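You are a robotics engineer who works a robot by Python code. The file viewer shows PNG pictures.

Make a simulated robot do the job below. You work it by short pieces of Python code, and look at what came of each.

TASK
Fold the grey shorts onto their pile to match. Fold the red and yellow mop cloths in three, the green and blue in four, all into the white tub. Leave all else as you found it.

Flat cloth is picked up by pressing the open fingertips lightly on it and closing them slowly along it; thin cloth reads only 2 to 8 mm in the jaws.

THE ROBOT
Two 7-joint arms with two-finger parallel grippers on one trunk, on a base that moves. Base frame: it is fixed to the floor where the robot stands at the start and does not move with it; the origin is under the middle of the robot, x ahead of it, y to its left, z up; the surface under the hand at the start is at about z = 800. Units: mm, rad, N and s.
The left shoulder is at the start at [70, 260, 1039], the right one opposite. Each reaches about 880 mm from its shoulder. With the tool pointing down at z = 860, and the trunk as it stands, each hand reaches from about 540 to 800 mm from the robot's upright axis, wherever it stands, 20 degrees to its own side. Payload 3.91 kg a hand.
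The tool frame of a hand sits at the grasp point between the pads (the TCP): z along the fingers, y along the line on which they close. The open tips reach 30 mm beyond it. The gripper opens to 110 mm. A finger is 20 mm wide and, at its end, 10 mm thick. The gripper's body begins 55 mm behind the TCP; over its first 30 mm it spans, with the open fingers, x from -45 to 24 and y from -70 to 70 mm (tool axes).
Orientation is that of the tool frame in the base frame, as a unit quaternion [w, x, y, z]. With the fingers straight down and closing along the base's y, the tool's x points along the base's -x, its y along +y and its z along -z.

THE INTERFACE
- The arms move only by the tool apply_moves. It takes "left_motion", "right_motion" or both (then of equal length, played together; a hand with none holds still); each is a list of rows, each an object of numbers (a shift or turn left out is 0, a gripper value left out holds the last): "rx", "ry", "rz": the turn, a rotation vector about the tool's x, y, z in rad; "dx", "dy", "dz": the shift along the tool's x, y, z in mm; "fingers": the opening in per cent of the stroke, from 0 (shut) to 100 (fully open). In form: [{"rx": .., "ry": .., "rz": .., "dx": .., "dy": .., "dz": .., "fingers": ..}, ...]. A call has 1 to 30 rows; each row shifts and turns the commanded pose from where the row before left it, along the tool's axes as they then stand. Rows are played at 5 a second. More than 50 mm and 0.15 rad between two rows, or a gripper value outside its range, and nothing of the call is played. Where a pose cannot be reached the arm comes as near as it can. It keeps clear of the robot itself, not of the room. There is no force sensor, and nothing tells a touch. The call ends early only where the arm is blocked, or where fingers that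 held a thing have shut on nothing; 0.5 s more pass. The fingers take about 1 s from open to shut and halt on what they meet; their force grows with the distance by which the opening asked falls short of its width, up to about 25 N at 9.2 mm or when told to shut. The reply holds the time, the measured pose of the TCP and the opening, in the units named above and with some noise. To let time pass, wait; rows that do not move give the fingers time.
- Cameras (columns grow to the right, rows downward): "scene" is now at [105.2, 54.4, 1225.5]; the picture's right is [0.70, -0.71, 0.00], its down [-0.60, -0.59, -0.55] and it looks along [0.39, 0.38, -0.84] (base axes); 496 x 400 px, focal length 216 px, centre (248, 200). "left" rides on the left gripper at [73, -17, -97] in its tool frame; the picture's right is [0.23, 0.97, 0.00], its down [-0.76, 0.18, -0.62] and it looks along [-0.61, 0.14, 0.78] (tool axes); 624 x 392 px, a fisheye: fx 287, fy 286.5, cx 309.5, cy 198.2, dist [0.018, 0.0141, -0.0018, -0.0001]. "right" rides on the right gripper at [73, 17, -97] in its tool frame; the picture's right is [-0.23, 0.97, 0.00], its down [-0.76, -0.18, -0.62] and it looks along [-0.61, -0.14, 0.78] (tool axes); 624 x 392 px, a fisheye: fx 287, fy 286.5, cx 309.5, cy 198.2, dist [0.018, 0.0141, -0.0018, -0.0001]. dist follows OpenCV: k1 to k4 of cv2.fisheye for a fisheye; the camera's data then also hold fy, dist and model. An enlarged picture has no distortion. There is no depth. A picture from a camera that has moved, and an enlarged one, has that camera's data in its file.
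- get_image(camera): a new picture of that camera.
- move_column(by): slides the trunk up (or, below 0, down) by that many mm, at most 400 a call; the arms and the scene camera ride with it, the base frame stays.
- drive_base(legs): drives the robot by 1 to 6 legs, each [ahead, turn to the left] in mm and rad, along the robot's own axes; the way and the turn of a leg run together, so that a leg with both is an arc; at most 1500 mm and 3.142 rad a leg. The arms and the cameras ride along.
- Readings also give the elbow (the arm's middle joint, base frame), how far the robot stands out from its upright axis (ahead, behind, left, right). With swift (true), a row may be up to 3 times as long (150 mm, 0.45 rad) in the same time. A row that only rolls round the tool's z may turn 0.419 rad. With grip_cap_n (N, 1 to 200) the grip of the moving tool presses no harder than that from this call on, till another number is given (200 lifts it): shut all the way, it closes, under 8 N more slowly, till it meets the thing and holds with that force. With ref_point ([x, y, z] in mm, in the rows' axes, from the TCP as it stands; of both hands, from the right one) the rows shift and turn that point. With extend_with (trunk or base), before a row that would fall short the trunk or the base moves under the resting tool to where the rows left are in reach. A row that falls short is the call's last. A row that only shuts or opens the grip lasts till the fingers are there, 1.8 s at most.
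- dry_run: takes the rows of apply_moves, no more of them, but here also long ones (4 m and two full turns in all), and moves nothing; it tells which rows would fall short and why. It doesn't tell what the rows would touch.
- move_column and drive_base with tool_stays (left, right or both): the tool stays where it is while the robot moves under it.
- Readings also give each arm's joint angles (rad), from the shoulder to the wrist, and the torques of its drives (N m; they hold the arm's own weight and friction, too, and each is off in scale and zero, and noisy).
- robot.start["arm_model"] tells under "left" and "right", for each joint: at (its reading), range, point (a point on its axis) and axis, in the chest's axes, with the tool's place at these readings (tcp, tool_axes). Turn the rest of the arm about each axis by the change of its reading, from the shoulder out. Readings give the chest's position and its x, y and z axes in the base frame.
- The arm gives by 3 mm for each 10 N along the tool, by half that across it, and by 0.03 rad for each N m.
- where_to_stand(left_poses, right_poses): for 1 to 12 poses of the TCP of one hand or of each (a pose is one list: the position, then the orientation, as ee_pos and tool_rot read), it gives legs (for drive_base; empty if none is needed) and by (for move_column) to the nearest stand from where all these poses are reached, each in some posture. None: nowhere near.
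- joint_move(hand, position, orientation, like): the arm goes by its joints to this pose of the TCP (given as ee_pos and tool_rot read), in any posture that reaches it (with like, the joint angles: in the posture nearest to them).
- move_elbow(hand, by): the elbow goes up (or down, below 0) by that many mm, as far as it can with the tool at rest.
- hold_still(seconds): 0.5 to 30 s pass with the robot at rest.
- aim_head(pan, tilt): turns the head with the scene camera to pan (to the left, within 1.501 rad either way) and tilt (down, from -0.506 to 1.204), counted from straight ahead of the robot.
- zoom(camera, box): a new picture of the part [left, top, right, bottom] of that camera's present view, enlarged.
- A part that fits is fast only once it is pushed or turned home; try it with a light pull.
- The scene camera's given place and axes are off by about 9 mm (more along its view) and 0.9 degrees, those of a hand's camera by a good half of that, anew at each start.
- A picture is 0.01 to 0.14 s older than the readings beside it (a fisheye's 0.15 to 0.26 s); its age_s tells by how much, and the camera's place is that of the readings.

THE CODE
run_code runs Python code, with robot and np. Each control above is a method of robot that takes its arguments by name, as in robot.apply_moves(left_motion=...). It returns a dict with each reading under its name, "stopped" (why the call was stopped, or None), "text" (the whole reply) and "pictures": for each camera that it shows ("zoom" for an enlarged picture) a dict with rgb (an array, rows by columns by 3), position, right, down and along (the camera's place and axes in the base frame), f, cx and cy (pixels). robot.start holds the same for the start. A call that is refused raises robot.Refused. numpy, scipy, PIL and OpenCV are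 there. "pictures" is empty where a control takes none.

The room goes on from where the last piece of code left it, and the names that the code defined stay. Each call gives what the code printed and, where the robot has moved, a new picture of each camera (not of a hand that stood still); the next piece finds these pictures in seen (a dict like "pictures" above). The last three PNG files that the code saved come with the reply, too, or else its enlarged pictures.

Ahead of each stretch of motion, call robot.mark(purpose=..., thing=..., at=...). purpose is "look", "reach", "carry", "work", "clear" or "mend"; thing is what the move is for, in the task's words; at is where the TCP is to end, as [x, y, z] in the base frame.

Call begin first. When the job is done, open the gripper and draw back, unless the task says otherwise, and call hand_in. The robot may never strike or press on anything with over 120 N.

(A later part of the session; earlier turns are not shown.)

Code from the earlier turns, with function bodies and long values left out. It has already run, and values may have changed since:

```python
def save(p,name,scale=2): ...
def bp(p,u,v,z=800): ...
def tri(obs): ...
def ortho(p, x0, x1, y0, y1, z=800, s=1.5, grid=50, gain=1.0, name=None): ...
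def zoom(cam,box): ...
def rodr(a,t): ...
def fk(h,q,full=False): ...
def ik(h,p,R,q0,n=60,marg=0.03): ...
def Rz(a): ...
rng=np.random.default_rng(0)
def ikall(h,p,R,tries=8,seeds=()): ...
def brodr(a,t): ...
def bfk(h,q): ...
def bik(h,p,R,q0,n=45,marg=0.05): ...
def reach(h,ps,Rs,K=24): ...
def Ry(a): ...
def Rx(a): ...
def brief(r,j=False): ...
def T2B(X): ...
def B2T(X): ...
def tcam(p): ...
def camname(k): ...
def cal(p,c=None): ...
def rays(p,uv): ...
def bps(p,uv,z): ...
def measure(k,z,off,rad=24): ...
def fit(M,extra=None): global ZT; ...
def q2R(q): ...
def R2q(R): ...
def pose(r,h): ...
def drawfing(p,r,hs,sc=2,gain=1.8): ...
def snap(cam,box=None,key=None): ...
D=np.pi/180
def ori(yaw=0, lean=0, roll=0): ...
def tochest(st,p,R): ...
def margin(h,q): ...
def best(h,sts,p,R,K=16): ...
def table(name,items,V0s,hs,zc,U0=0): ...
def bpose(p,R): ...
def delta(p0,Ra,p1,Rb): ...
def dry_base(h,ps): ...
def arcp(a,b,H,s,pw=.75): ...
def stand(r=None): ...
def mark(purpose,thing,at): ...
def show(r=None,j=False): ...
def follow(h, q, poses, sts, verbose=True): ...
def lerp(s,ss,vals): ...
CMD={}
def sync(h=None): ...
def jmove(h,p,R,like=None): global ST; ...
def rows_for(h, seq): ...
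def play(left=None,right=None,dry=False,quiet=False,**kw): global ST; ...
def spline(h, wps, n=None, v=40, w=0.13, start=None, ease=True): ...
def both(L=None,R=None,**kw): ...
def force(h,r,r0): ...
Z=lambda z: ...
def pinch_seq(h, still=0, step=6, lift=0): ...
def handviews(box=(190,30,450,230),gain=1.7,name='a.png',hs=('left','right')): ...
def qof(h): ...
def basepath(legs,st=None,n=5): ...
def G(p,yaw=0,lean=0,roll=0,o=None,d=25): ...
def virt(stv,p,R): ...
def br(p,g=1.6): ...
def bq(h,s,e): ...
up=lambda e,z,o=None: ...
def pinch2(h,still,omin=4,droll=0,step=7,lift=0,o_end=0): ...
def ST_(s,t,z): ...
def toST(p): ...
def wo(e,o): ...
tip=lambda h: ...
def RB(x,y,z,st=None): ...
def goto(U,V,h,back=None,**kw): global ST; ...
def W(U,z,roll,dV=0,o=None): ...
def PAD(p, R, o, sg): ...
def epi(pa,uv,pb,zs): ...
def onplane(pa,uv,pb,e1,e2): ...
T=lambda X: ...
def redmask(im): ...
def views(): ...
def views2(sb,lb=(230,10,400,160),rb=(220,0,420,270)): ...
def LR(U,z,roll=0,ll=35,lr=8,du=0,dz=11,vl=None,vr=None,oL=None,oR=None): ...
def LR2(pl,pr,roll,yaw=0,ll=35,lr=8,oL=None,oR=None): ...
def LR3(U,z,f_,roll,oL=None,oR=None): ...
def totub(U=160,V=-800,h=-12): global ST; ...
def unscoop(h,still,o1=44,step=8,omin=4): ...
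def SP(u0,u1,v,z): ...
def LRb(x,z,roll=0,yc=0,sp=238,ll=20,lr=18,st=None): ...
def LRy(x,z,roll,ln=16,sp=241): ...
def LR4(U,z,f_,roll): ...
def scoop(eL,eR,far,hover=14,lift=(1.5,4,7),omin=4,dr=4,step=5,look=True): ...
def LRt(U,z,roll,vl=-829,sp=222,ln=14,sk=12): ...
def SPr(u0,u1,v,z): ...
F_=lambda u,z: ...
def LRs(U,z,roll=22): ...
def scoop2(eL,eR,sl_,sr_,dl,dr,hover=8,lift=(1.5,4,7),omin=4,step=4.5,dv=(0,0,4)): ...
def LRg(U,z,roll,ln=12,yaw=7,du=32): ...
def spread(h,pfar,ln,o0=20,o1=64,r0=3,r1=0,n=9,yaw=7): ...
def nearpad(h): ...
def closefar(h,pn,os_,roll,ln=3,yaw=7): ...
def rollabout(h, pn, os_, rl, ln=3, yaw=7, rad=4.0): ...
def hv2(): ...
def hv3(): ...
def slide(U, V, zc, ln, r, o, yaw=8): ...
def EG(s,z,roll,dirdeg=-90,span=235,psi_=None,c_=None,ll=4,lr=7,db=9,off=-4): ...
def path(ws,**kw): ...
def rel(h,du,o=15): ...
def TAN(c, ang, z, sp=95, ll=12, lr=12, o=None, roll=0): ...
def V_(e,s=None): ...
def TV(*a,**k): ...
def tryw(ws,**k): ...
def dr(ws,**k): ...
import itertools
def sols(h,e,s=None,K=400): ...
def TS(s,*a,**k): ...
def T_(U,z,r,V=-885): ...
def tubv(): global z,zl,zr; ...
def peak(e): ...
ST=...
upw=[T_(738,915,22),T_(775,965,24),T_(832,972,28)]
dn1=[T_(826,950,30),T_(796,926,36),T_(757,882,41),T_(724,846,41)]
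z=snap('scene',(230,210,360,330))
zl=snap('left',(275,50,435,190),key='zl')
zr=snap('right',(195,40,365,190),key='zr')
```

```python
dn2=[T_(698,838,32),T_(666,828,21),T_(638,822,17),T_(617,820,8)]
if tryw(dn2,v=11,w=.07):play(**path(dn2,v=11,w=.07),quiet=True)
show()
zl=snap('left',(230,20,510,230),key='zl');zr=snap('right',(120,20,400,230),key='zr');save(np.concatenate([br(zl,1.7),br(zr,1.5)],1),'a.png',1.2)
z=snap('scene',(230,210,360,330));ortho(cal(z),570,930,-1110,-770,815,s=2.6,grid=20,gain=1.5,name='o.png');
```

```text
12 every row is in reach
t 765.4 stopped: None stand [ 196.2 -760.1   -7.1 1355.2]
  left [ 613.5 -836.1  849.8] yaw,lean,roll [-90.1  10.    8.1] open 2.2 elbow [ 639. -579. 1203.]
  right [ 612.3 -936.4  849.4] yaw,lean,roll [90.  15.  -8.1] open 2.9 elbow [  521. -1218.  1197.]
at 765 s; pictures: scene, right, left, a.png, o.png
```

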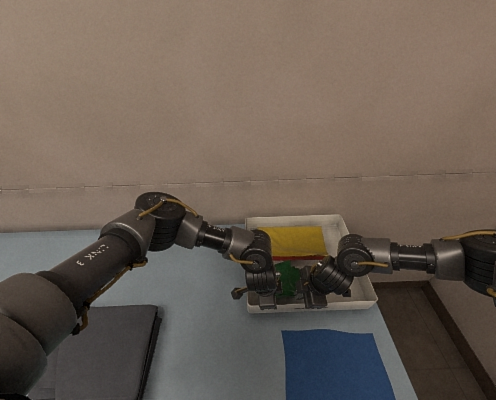

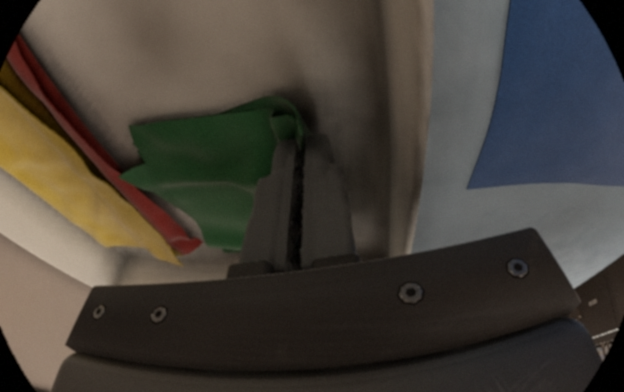

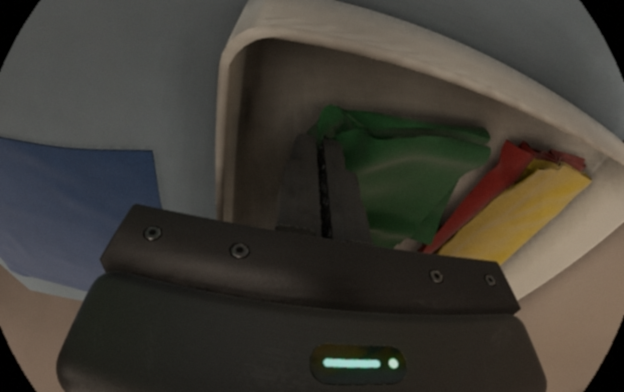

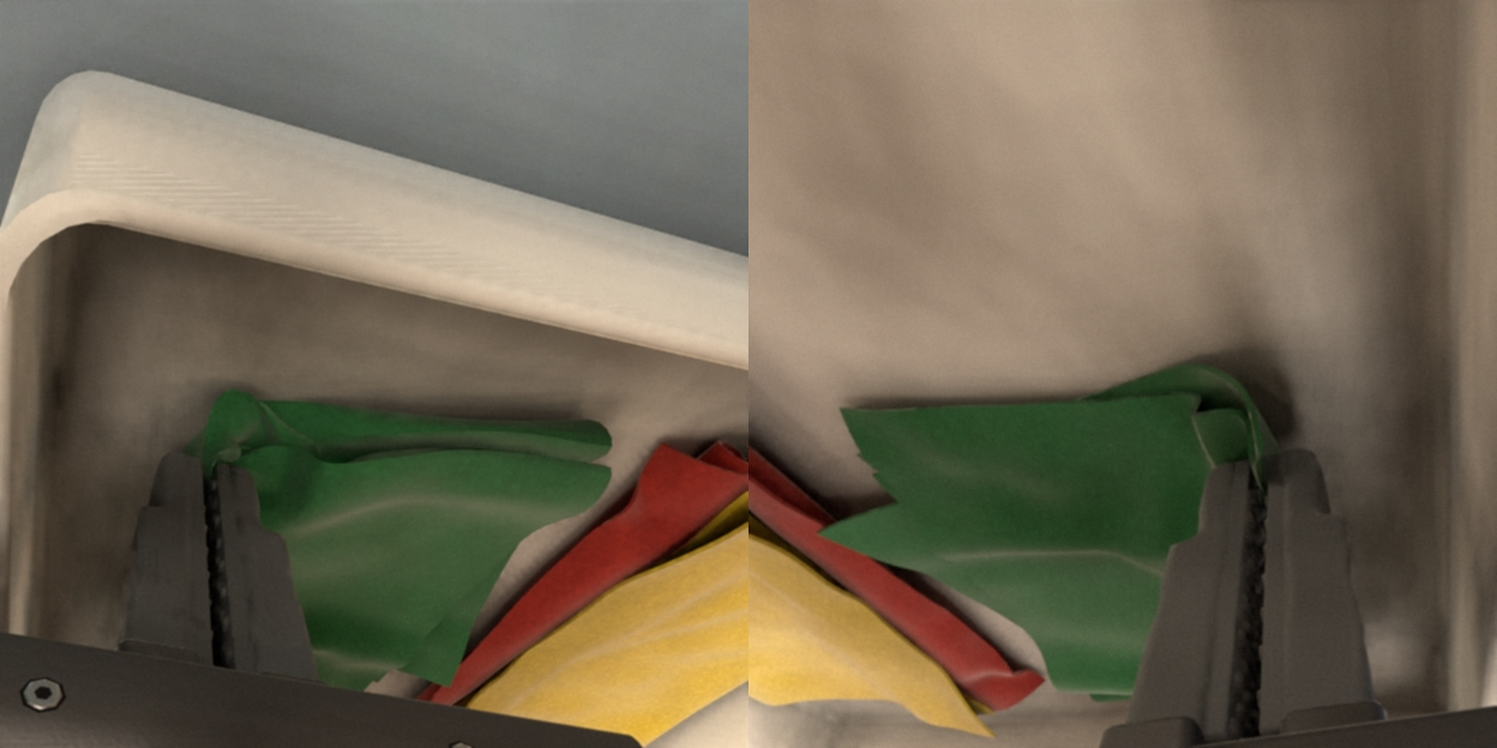

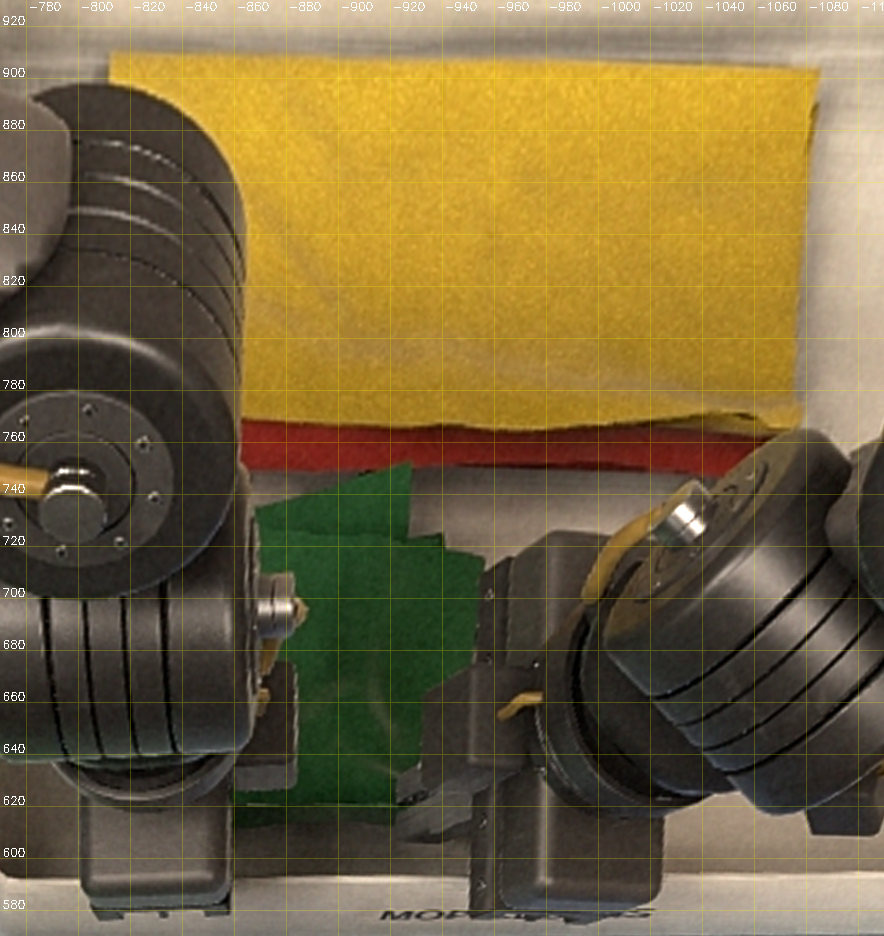

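```python
def relq(h,o1=18):
    p,R=CMD[h];sg=1 if h=='left' else -1;y=R[:,1]*sg;u=np.array([1.,0,0])
    out=[(p+y*2.5,R,10.),(p+y*5,R,o1),(p+y*5+Z(6),R,o1),(p+y*5+Z(22),R,o1),(p+y*5+Z(50)+u*2,R,o1),(p+y*5+Z(80)+u*2,R,o1),(p+y*5+Z(92)+u*2,R,o1)]
    return out
rl_,rr_=relq('left'),relq('right')
mark('clear','green mop cloth',rl_[-1][0])
if play(left=rl_,right=rr_,dry=True):play(left=rl_,right=rr_,quiet=True);show()
zl=snap('left',(260,20,500,230),key='zl');zr=snap('right',(130,20,370,230),key='zr');save(np.concatenate([br(zl,1.7),br(zr,1.5)],1),'a.png',1.2)
o1=ortho(cal(zl),570,780,-990,-780,814,s=3,grid=20,gain=1.8);o2=ortho(cal(zr),570,780,-990,-780,814,s=3,grid=20,gain=1.6)
save(np.concatenate([o1,o2],1),'o.png',1)
```

```text
dry: every row is in reach
t 767.2 stopped: None stand [ 196.4 -759.8   -7.1 1355. ]
  left [ 620.6 -834.9  942.5] yaw,lean,roll [-90.3  10.    8.3] open 18.2 elbow [ 661. -575. 1267.]
  right [ 619.4 -937.9  941.6] yaw,lean,roll [90.  15.  -8.1] open 17.8 elbow [  539. -1230.  1258.]
at 767 s; pictures: scene, right, left, a.png, o.png
```

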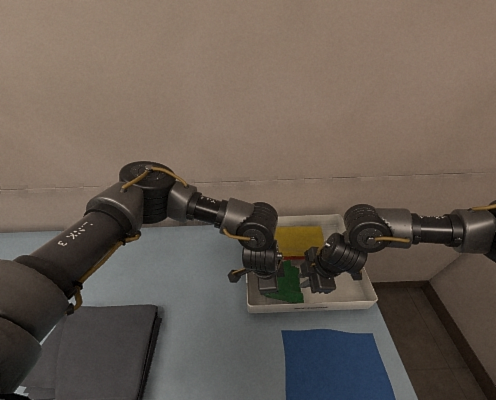

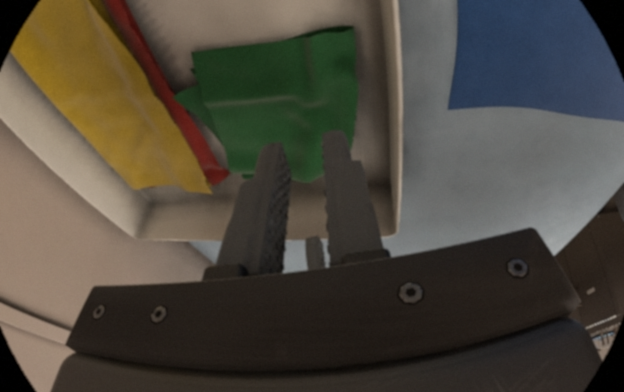

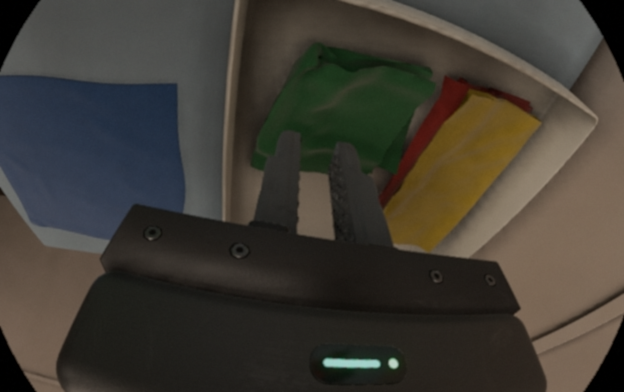

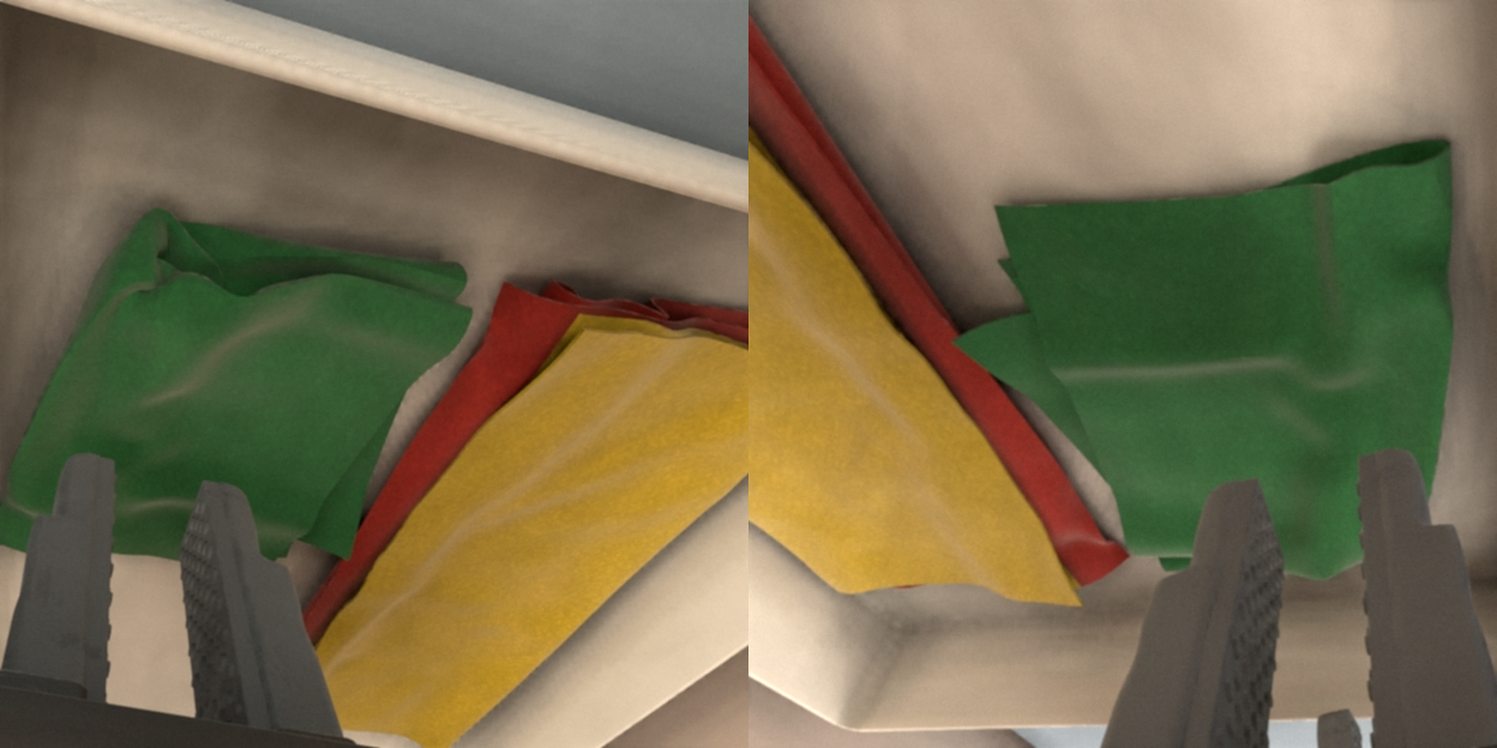

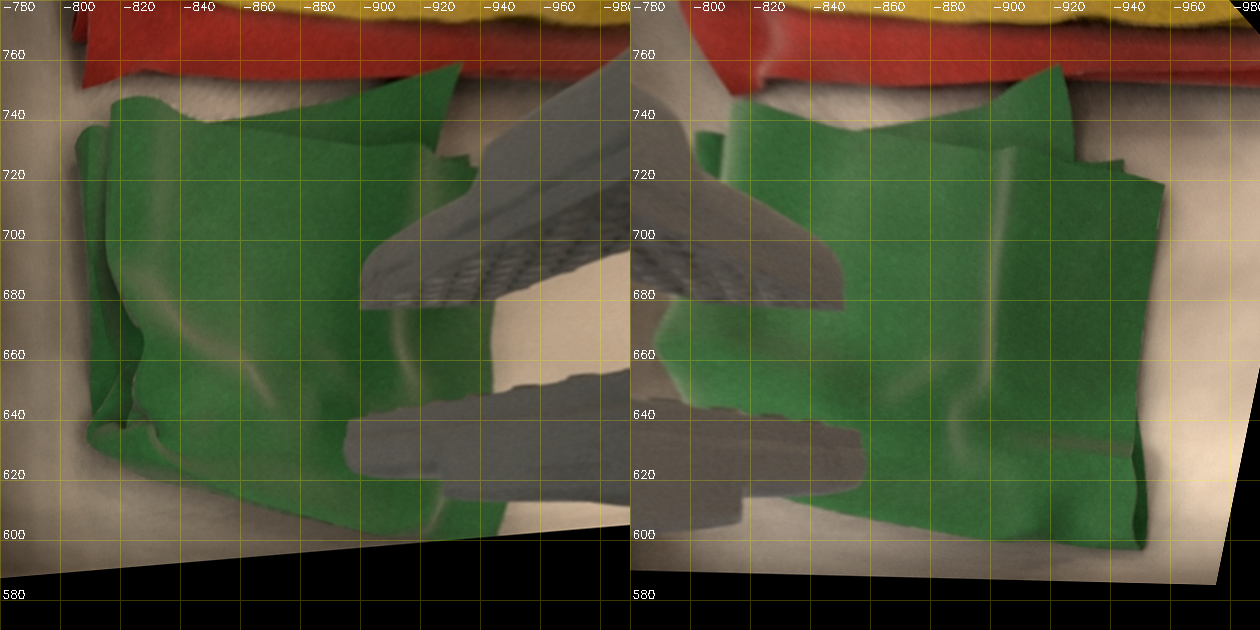

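```python
e=G([650,-827,813],-90,5,0,o=22,d=30)
mark('work','green mop cloth',e[0])
sq=spline('left',[up(e,42),e],v=15);sq+=[sq[-1]]*2
if play(left=sq,dry=True):
    play(left=sq,quiet=True);print('press',round(float(pose(ST,'left')[0][2]-CMD['left'][0][2]),1))
    i0=br(snap('left',(200,20,460,230)),1.8)
    play(left=spline('left',[up(e,12),up(e,95)],v=30),quiet=True);show()
    zl=snap('left',(220,20,460,230),key='zl');zr=snap('right',(130,20,370,230),key='zr');save(np.concatenate([i0,br(zl,1.7),br(zr,1.5)],1),'a.png',1)
    o1=ortho(cal(zl),570,780,-990,-780,814,s=3,grid=20,gain=1.8);o2=ortho(cal(zr),570,780,-990,-780,814,s=3,grid=20,gain=1.6)
    save(np.concatenate([o1,o2],1),'o.png',1)
```

```text
dry: every row is in reach
press 0.0
t 771.2 stopped: None stand [ 196.2 -759.7   -7.1 1354.2]
  left [ 650.5 -823.2  937.7] yaw,lean,roll [-90.3   5.    0. ] open 21.1 elbow [ 662. -578. 1274.]
  right [ 619.5 -937.6  941.4] yaw,lean,roll [89.9 15.  -8.2] open 17.8 elbow [  539. -1230.  1258.]
at 771 s; pictures: scene, left, a.png, o.png
```

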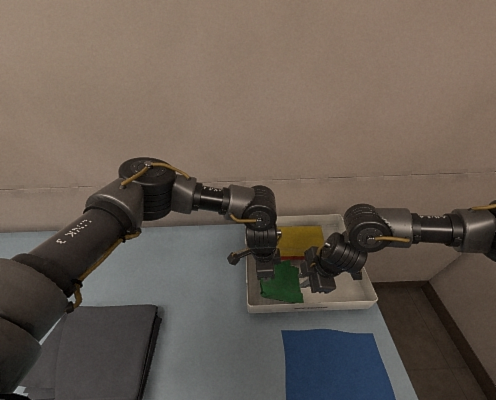

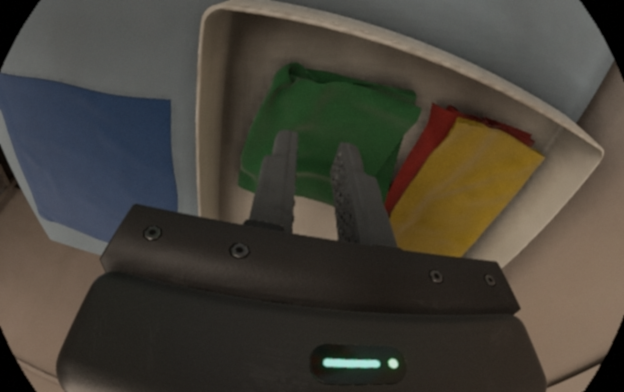

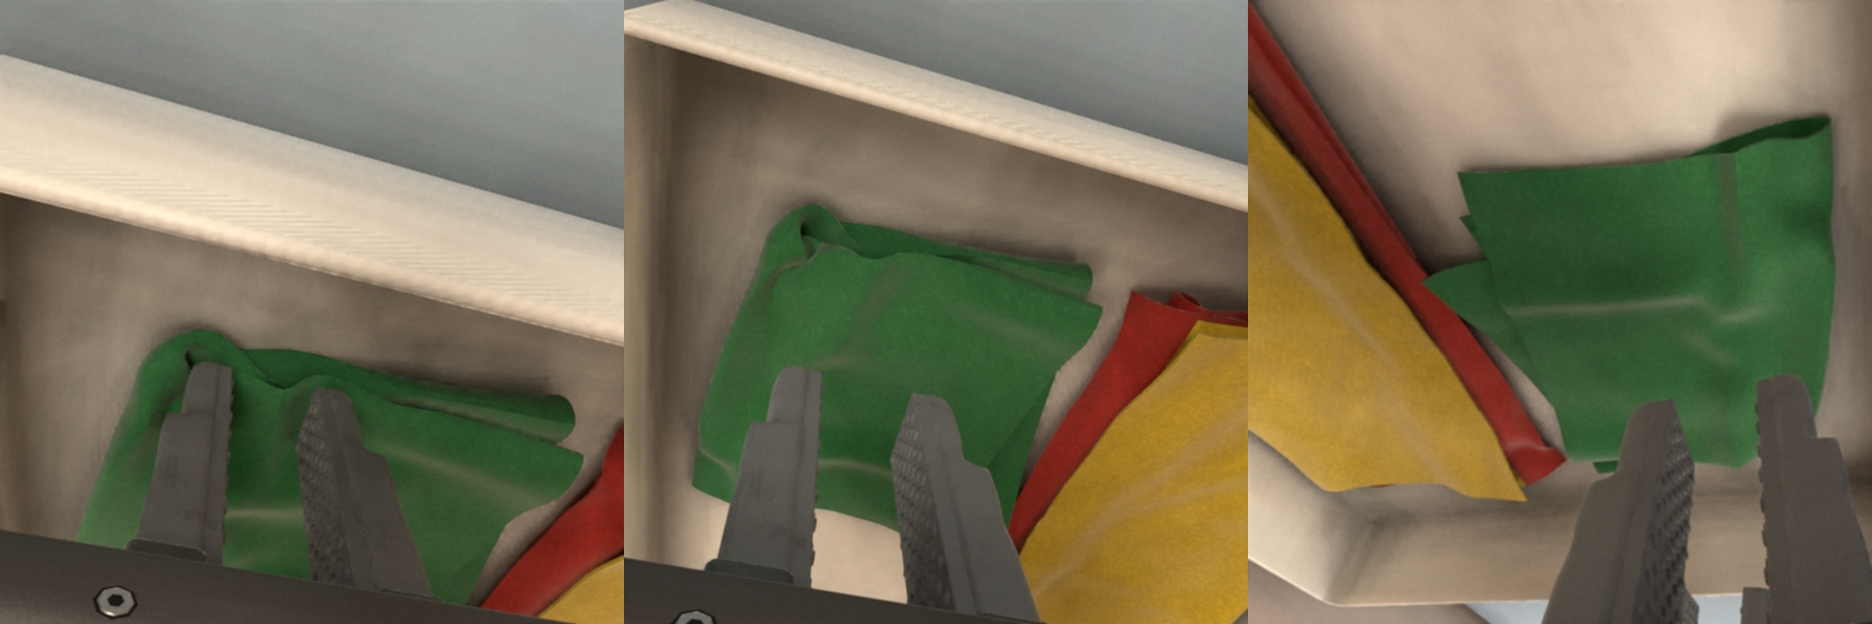

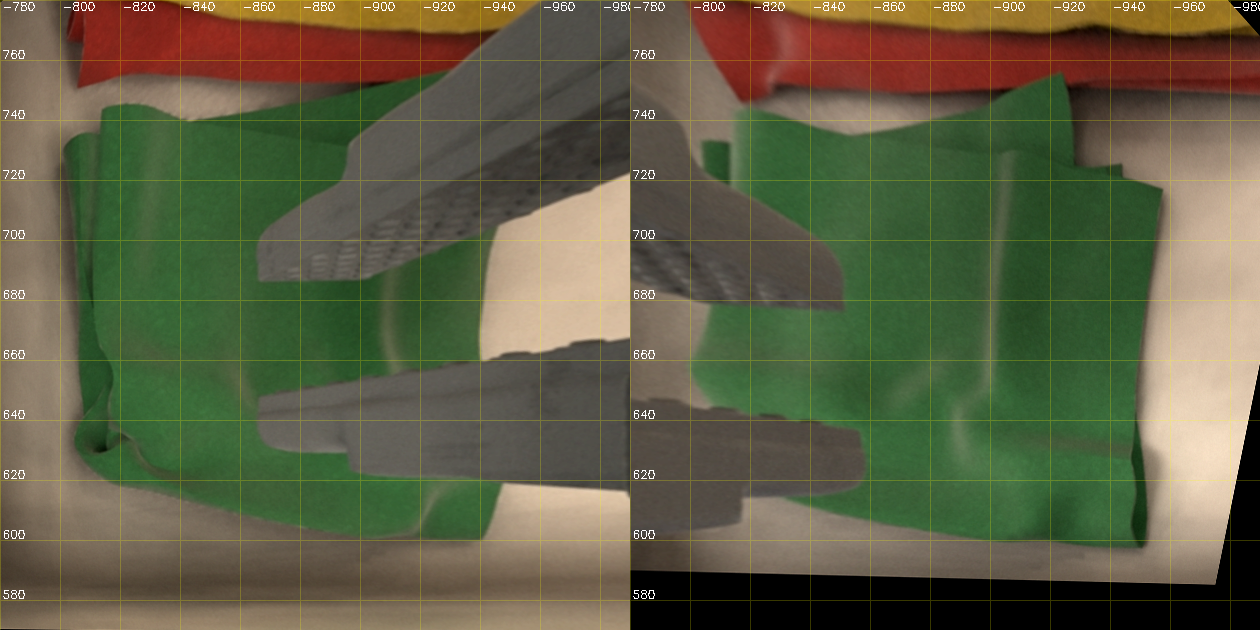

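```python
def mq(h,s,e,K=60):
    p,R=tochest(s,e[0],e[1])
    lo=np.array([.5,-.2,-2.2,.6,-1.3,-1.2,-2]);hi=np.array([1.4,.8,-1.,2.1,-.3,0,2])
    q0=lo+rng.random((K,7))*(hi-lo)
    q,ok=bik(h,np.repeat([p],K,0),np.repeat([R],K,0),q0,n=35,marg=.02)
    m=np.where(ok&(q[:,2]<-.9)&(q[:,2]>-2.4)&(q[:,5]>-1.35),margin(h,q),-1);return round(float(m.max()),2)
def mm(s,e):return (mq('left',s,e[0]),mq('right',s,e[1]))
def dirv(a):return np.array([np.cos(a*D),np.sin(a*D)])
for s in[(-7,-690,-35,1355),(-30,-720,-31,1355),(-20,-735,-28,1340)]:
    for a in(88.5,100):
        n=dirv(a-90);c=np.array([430,-985])
        print(s,a,'pinch',mm(s,TAN((381,-995),88.5,801,239,5,5)),'top',mm(s,TAN(c+n*65,a,950,239,5,5,roll=25)),'land',mm(s,TAN(c-n*58,a,812,239,5,5,roll=45)),'p2',mm(s,TAN(c,a-90,801,88,8,15)),mm(s,TAN(c,a-90,950,88,8,15)))
for s in[(182,-782,-17,1355),(165,-800,-22,1355),(175,-812,-17,1355)]:
    print(s,[mm(s,T_(U,z_,r,-1040)) for U,z_,r in((830,965,28),(724,846,41),(666,828,21),(617,820,8))])
```

```text
(-7, -690, -35, 1355) 88.5 pinch (0.41, 0.35) top (0.23, 0.49) land (-1.0, 0.83) p2 (-1.0, 0.36) (0.19, 0.28)
(-7, -690, -35, 1355) 100 pinch (0.41, 0.35) top (0.12, 0.41) land (-1.0, 0.79) p2 (0.07, 0.4) (0.24, 0.37)
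(-30, -720, -31, 1355) 88.5 pinch (0.43, 0.37) top (0.27, 0.5) land (0.04, 0.83) p2 (-1.0, 0.35) (0.16, 0.31)
(-30, -720, -31, 1355) 100 pinch (0.42, 0.37) top (0.22, 0.43) land (-1.0, 0.81) p2 (0.03, 0.38) (0.22, 0.25)
(-20, -735, -28, 1340) 88.5 pinch (0.39, 0.47) top (0.3, 0.57) land (0.03, 0.76) p2 (-1.0, 0.38) (0.13, 0.21)
(-20, -735, -28, 1340) 100 pinch (0.35, 0.47) top (0.19, 0.52) land (-1.0, 0.89) p2 (0.04, 0.41) (0.19, 0.23)
(182, -782, -17, 1355) [(0.15, 0.54), (0.21, 0.79), (0.14, 0.76), (0.11, 0.68)]
(165, -800, -22, 1355) [(0.32, 0.3), (0.36, 0.62), (0.28, 0.58), (0.26, 0.55)]
(175, -812, -17, 1355) [(0.24, 0.48), (0.29, 0.74), (0.22, 0.7), (0.19, 0.65)]
at 771 s; pictures: none, as the robot has not moved
```

```python
st=stand()
def arc(s,L,dh):
    if abs(dh)<1e-6:return (s[0]+L*np.cos(s[2]*D),s[1]+L*np.sin(s[2]*D),s[2],s[3])
    r=L/(dh*D);h0,h1=s[2]*D,(s[2]+dh)*D
    return (s[0]+r*(np.sin(h1)-np.sin(h0)),s[1]-r*(np.cos(h1)-np.cos(h0)),s[2]+dh,s[3])
res=[]
for L,dh in itertools.product((-220,-255),(-20,-25)):
    s=arc(st,L,dh);p1=mm(s,TAN((381,-995),88.5,801,239,5,5))
    for cv,a in itertools.product((-930,-890),(82,90)):
        n=dirv(a-90);c=np.array([435,cv])
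        r=[p1,mm(s,TAN(c+n*65,a,950,239,5,5,roll=25)),mm(s,TAN(c-n*58,a,812,239,5,5,roll=45)),mm(s,TAN(c,a-90,801,88,10,13)),mm(s,TAN(c,a-90,950,88,10,13))]
        print(L,dh,np.round(s[:3]),cv,a,r,np.min(r))
```

```text
-220 -20 [ -13. -695.  -27.] -930 82 [(0.3, 0.53), (0.25, 0.58), (0.16, 0.72), (-1.0, 0.32), (0.11, 0.08)] -1.0
-220 -20 [ -13. -695.  -27.] -930 90 [(0.3, 0.53), (0.13, 0.56), (0.05, 0.79), (-1.0, 0.36), (0.16, 0.23)] -1.0
-220 -20 [ -13. -695.  -27.] -890 82 [(0.3, 0.53), (0.22, 0.51), (0.21, 0.71), (0.09, 0.24), (0.24, -1.0)] -1.0
-220 -20 [ -13. -695.  -27.] -890 90 [(0.3, 0.53), (0.21, 0.51), (0.08, 0.76), (0.15, 0.28), (0.27, 0.15)] 0.08
-220 -25 [  -9. -687.  -32.] -930 82 [(0.36, 0.43), (0.15, 0.5), (0.12, 0.78), (0.05, 0.26), (0.23, 0.16)] 0.05
-220 -25 [  -9. -687.  -32.] -930 90 [(0.36, 0.43), (0.22, 0.48), (-1.0, 0.82), (0.11, 0.3), (0.27, 0.25)] -1.0
-220 -25 [  -9. -687.  -32.] -890 82 [(0.36, 0.43), (0.26, 0.44), (0.08, 0.74), (0.24, 0.19), (0.34, 0.09)] 0.08
-220 -25 [  -9. -687.  -32.] -890 90 [(0.36, 0.43), (0.25, 0.42), (-1.0, 0.76), (0.28, 0.22), (0.37, 0.17)] -1.0
-255 -20 [ -46. -685.  -27.] -930 82 [(0.3, 0.45), (0.34, 0.54), (0.18, 0.81), (-1.0, 0.3), (-1.0, 0.19)] -1.0
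-255 -20 [ -46. -685.  -27.] -930 90 [(0.3, 0.45), (0.18, 0.52), (0.07, 0.84), (-1.0, 0.33), (0.07, 0.29)] -1.0
-255 -20 [ -46. -685.  -27.] -890 82 [(0.3, 0.45), (0.25, 0.48), (0.15, 0.76), (-1.0, 0.22), (0.18, 0.13)] -1.0
-255 -20 [ -46. -685.  -27.] -890 90 [(0.3, 0.45), (0.22, 0.46), (0.08, 0.78), (0.03, 0.25), (0.23, 0.22)] 0.03
-255 -25 [ -42. -675.  -32.] -930 82 [(0.36, 0.31), (0.36, 0.45), (0.07, 0.76), (-1.0, 0.23), (0.16, 0.21)] -1.0
-255 -25 [ -42. -675.  -32.] -930 90 [(0.36, 0.31), (0.29, 0.41), (-1.0, 0.76), (-1.0, 0.25), (0.21, 0.24)] -1.0
-255 -25 [ -42. -675.  -32.] -890 82 [(0.36, 0.31), (0.34, 0.39), (0.1, 0.7), (0.12, 0.15), (0.3, 0.13)] 0.1
-255 -25 [ -42. -675.  -32.] -890 90 [(0.36, 0.31), (0.22, 0.36), (-1.0, 0.71), (0.19, 0.18), (0.34, 0.17)] -1.0
at 771 s; pictures: none, as the robot has not moved
```

```python
mark('reach','blue mop cloth',[381,-995,831])
ST=robot.drive_base(legs=[[-235.,float(-23*D)]]);print(ST['stopped']);ST=robot.hold_still(seconds=.5);sync();show(j=True)
z=snap('scene',(190,190,400,370),key='zb');save(br(z,1.4),'c.png',1.5)
ortho(cal(z),220,560,-1170,-820,801,s=2.8,grid=20,gain=1.4,name='o.png');
```

```text
None
t 774.1 stopped: None stand [ -29.5 -684.   -30.2 1354.2]
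  left [ 362.9 -920.9  937.6] yaw,lean,roll [-1.135e+02  5.000e+00 -1.000e-01] open 21.1 elbow [ 470. -699. 1274.]
     q [1.379, 0.019, -1.85, 1.538, -1.194, -0.187, 1.621] tau [21.67, -1.81, 8.32, 1.07, 0.21, 0.01, 0.02]
  right [  289.8 -1013.3   941.3] yaw,lean,roll [66.8 15.1 -8. ] open 17.8 elbow [  101. -1251.  1257.]
     q [1.304, 0.525, -1.798, 1.957, -1.004, -0.391, 1.157] tau [19.79, 0.39, 6.56, 2.84, 0.58, -0.09, -0.16]
at 774 s; pictures: scene, right, left, c.png, o.png
```

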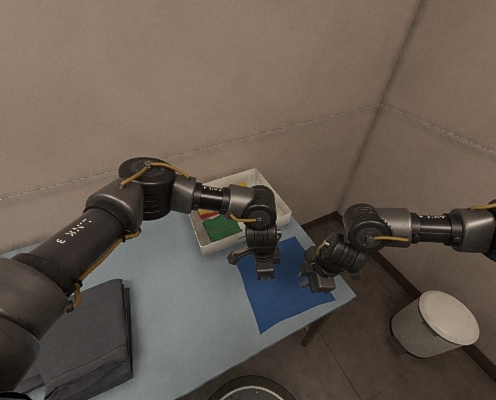

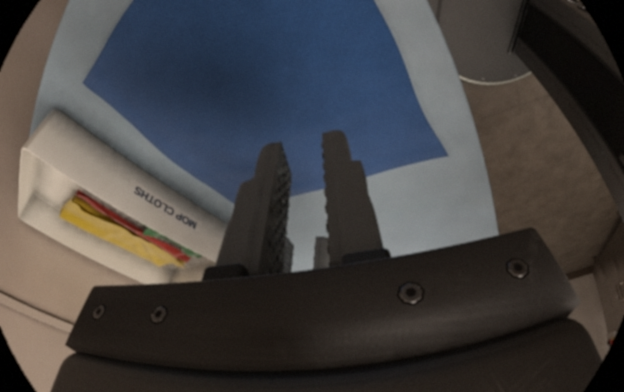

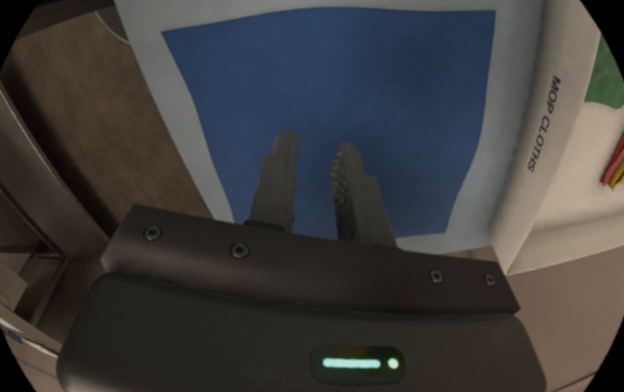

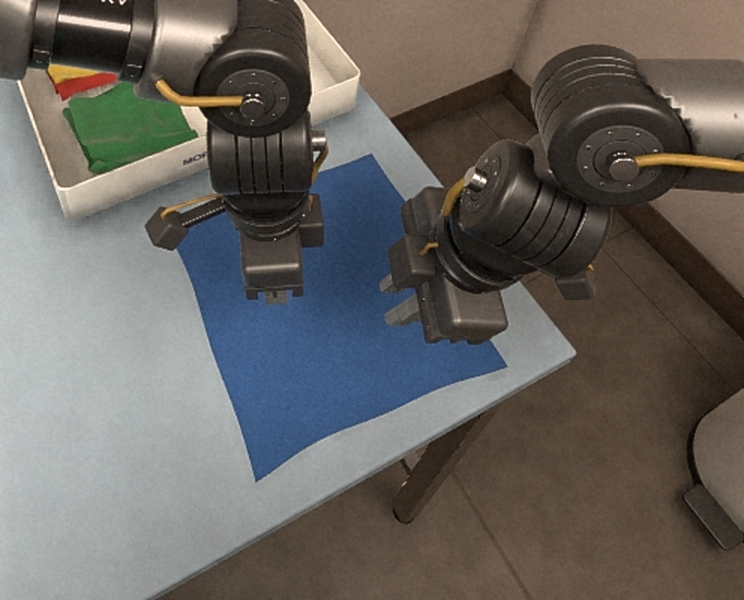

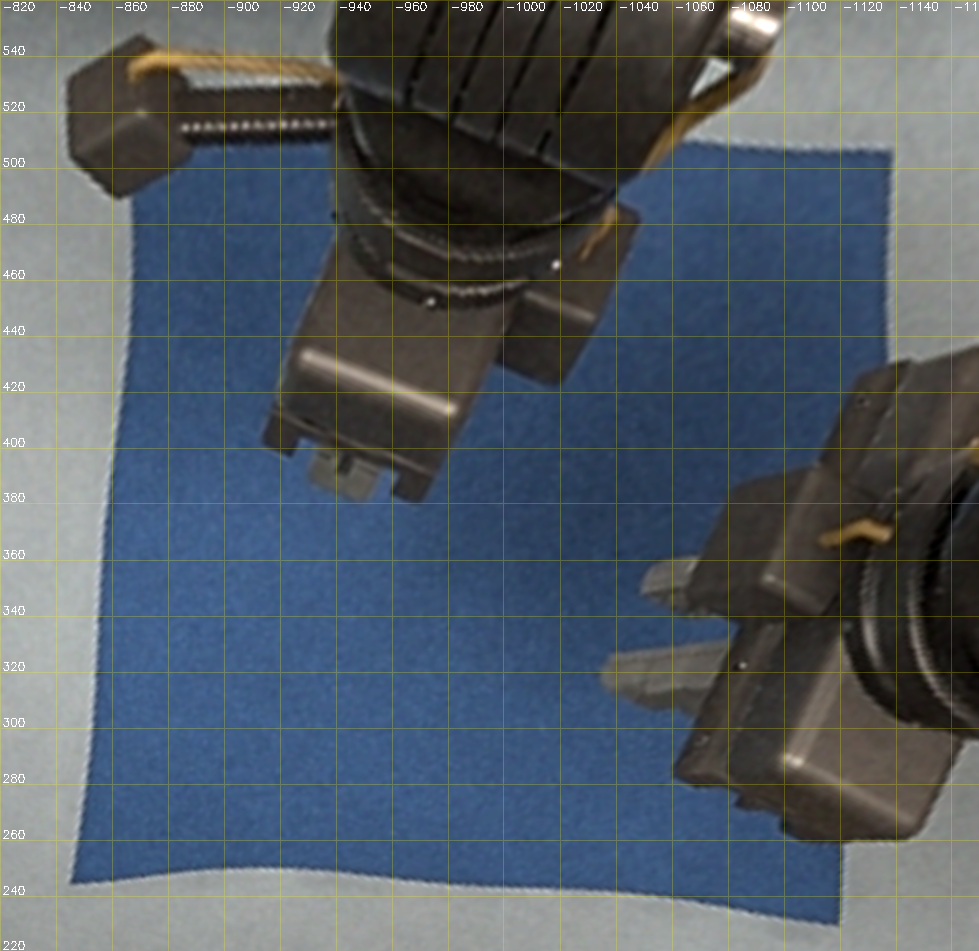

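```python
pl=cal(snap('left'));pr=cal(snap('right'))
o1=ortho(pl,210,560,-1170,-820,801,s=2.0,grid=20,gain=1.7);o2=ortho(pr,210,560,-1170,-820,801,s=2.0,grid=20,gain=1.6)
save(np.concatenate([o1,o2],1),'o.png',1.1)
for nm,c,uv in[('L nl',pl,(163,32)),('L fl',pl,(495,11)),('L fr',pl,(446,233)),('R fr',pr,(83,83)),('R nl',pr,(448,155))]:print(nm,np.round(bp(c,*uv,801),1))
pL_=np.array([386.,-879,0]);pR_=np.array([371.5,-1110,0]);d_=pL_-pR_;aB=np.arctan2(d_[1],d_[0])/D;spB=np.linalg.norm(d_);cB=(pL_+pR_)/2;print(aB,spB,cB)
eL,eR=TAN(cB,aB,799,spB,4,4,44)
print(dr([(up(eL,25),up(eR,25)),(eL,eR)],v=35,w=.12))
```

```text
L nl [ 250.2 -846.2  801. ]
L fl [ 522.5 -866.7  801. ]
L fr [  508.2 -1139.4   801. ]
R fr [  504.7 -1136.8   801. ]
R nl [ 245.6 -848.4  801. ]
86.40822410010685 231.4546391844415 [ 378.75 -994.5     0.  ]
every row is in reach
at 774 s; pictures: scene, o.png
```

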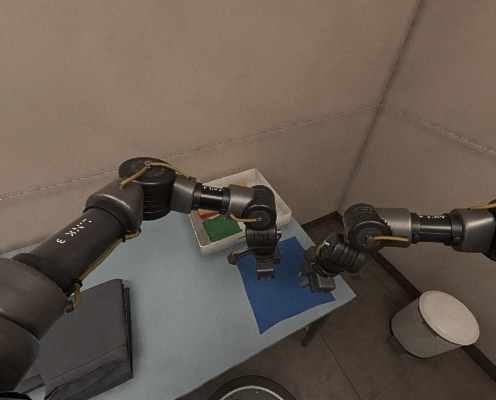

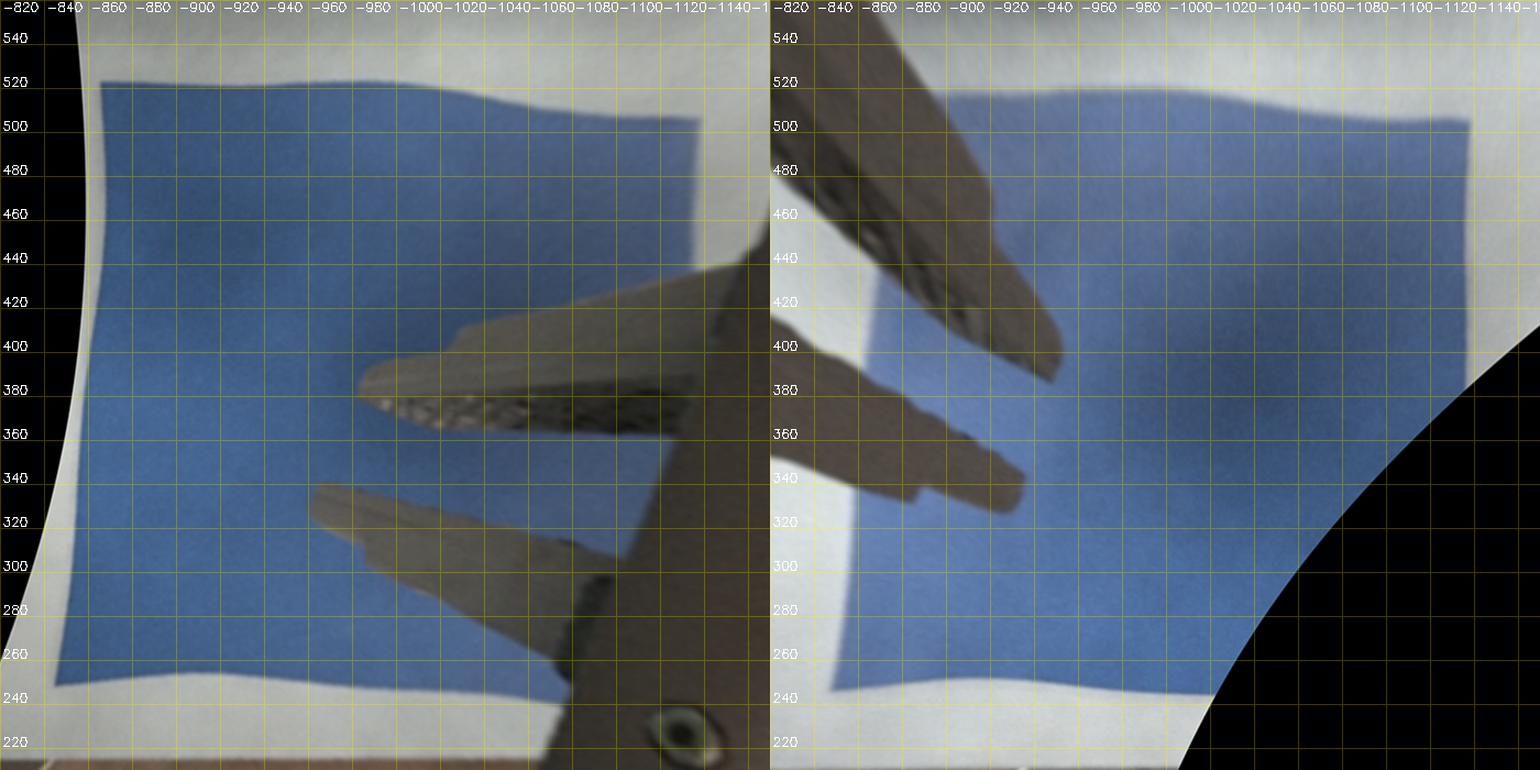

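```python
pL_=np.array([387.,-879,0]);pR_=np.array([370.5,-1113,0]);d_=pL_-pR_;aB=np.arctan2(d_[1],d_[0])/D;spB=np.linalg.norm(d_);cB=(pL_+pR_)/2
eL,eR=TAN(cB,aB,799,spB,4,4,44)
sq=path([(up(eL,42),up(eR,42))],v=35,w=.12)
if play(**sq,dry=True):play(**sq,quiet=True);show()
pl=cal(snap('left'));pr=cal(snap('right'))
o1=ortho(pl,210,560,-960,-820,801,s=2.6,grid=20,gain=1.7);o2=ortho(pr,210,560,-1170,-1030,801,s=2.6,grid=20,gain=1.6)
save(np.concatenate([o1,o2],1),'o.png',1.1)
```

```text
dry: every row is in reach
t 776.2 stopped: None stand [ -29.9 -683.8  -30.2 1359.5]
  left [ 387.1 -876.2  870.9] yaw,lean,roll [-94.2   4.1  -0.2] open 42.7 elbow [ 476. -657. 1224.]
  right [  369.9 -1115.3   871.4] yaw,lean,roll [85.9  4.1 -0.1] open 45.1 elbow [  171. -1187.  1254.]
at 776 s; pictures: scene, right, left, o.png
```

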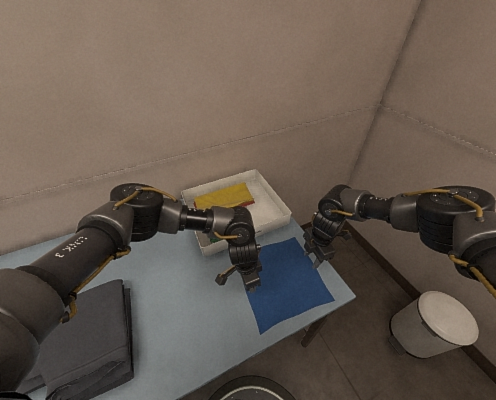

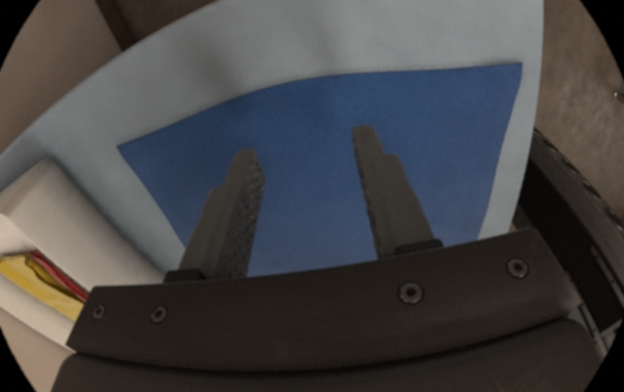

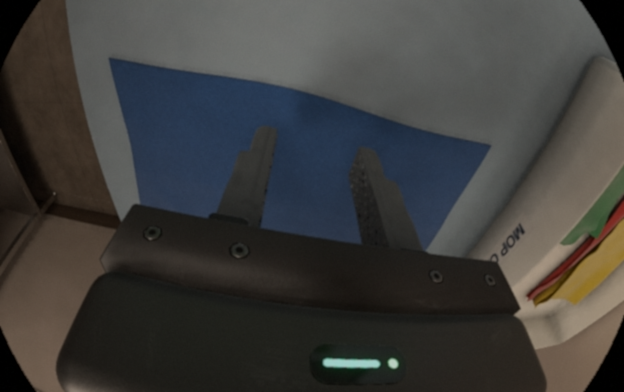

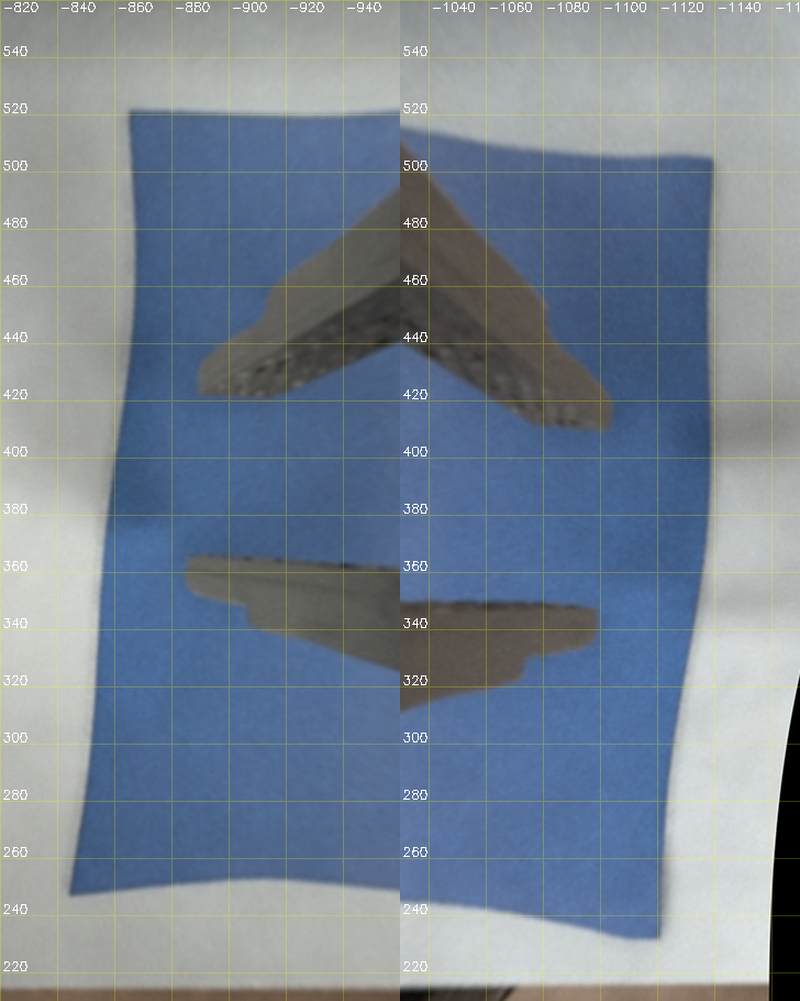

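```python
pL_=np.array([387.5,-879,0]);pR_=np.array([371,-1116,0]);d_=pL_-pR_;aB=np.arctan2(d_[1],d_[0])/D;spB=np.linalg.norm(d_);cB=(pL_+pR_)/2
eL,eR=TAN(cB,aB,798.6,spB,4,4,44);eL=up(eL,.5)
sq=both([up(eL,10),eL],[up(eR,10),eR],v=14)
if play(**sq,dry=True):
    play(**sq,quiet=True);print('press',[round(float(pose(ST,h)[0][2]-CMD[h][0][2]),1) for h in('left','right')])
    mark('work','blue mop cloth',eL[0])
    os_=[40,36,32,28,24,20,16,13]
    play(left=[(eL[0],eL[1],float(o)) for o in os_],right=[(eR[0],eR[1],float(o)) for o in os_],quiet=True);show()
    handviews((220,50,400,220),2.0,'a.png')
    pl=cal(snap('left'));pr=cal(snap('right'))
    o1=ortho(pl,210,560,-960,-820,801,s=2.6,grid=20,gain=1.7);o2=ortho(pr,210,560,-1170,-1030,801,s=2.6,grid=20,gain=1.6)
    save(np.concatenate([o1,o2],1),'o.png',1.1)
```

```text
dry: every row is in reach
press [5.3, 3.5]
t 790.6 stopped: None stand [ -31.5 -682.8  -30.2 1359.7]
  left [ 387.9 -877.6  834.2] yaw,lean,roll [-94.1   3.9   0.2] open 13.4 elbow [ 463. -663. 1204.]
  right [  370.6 -1117.6   832.1] yaw,lean,roll [85.8  3.9 -0.2] open 12.0 elbow [  175. -1168.  1226.]
at 791 s; pictures: scene, right, left, a.png, o.png
```

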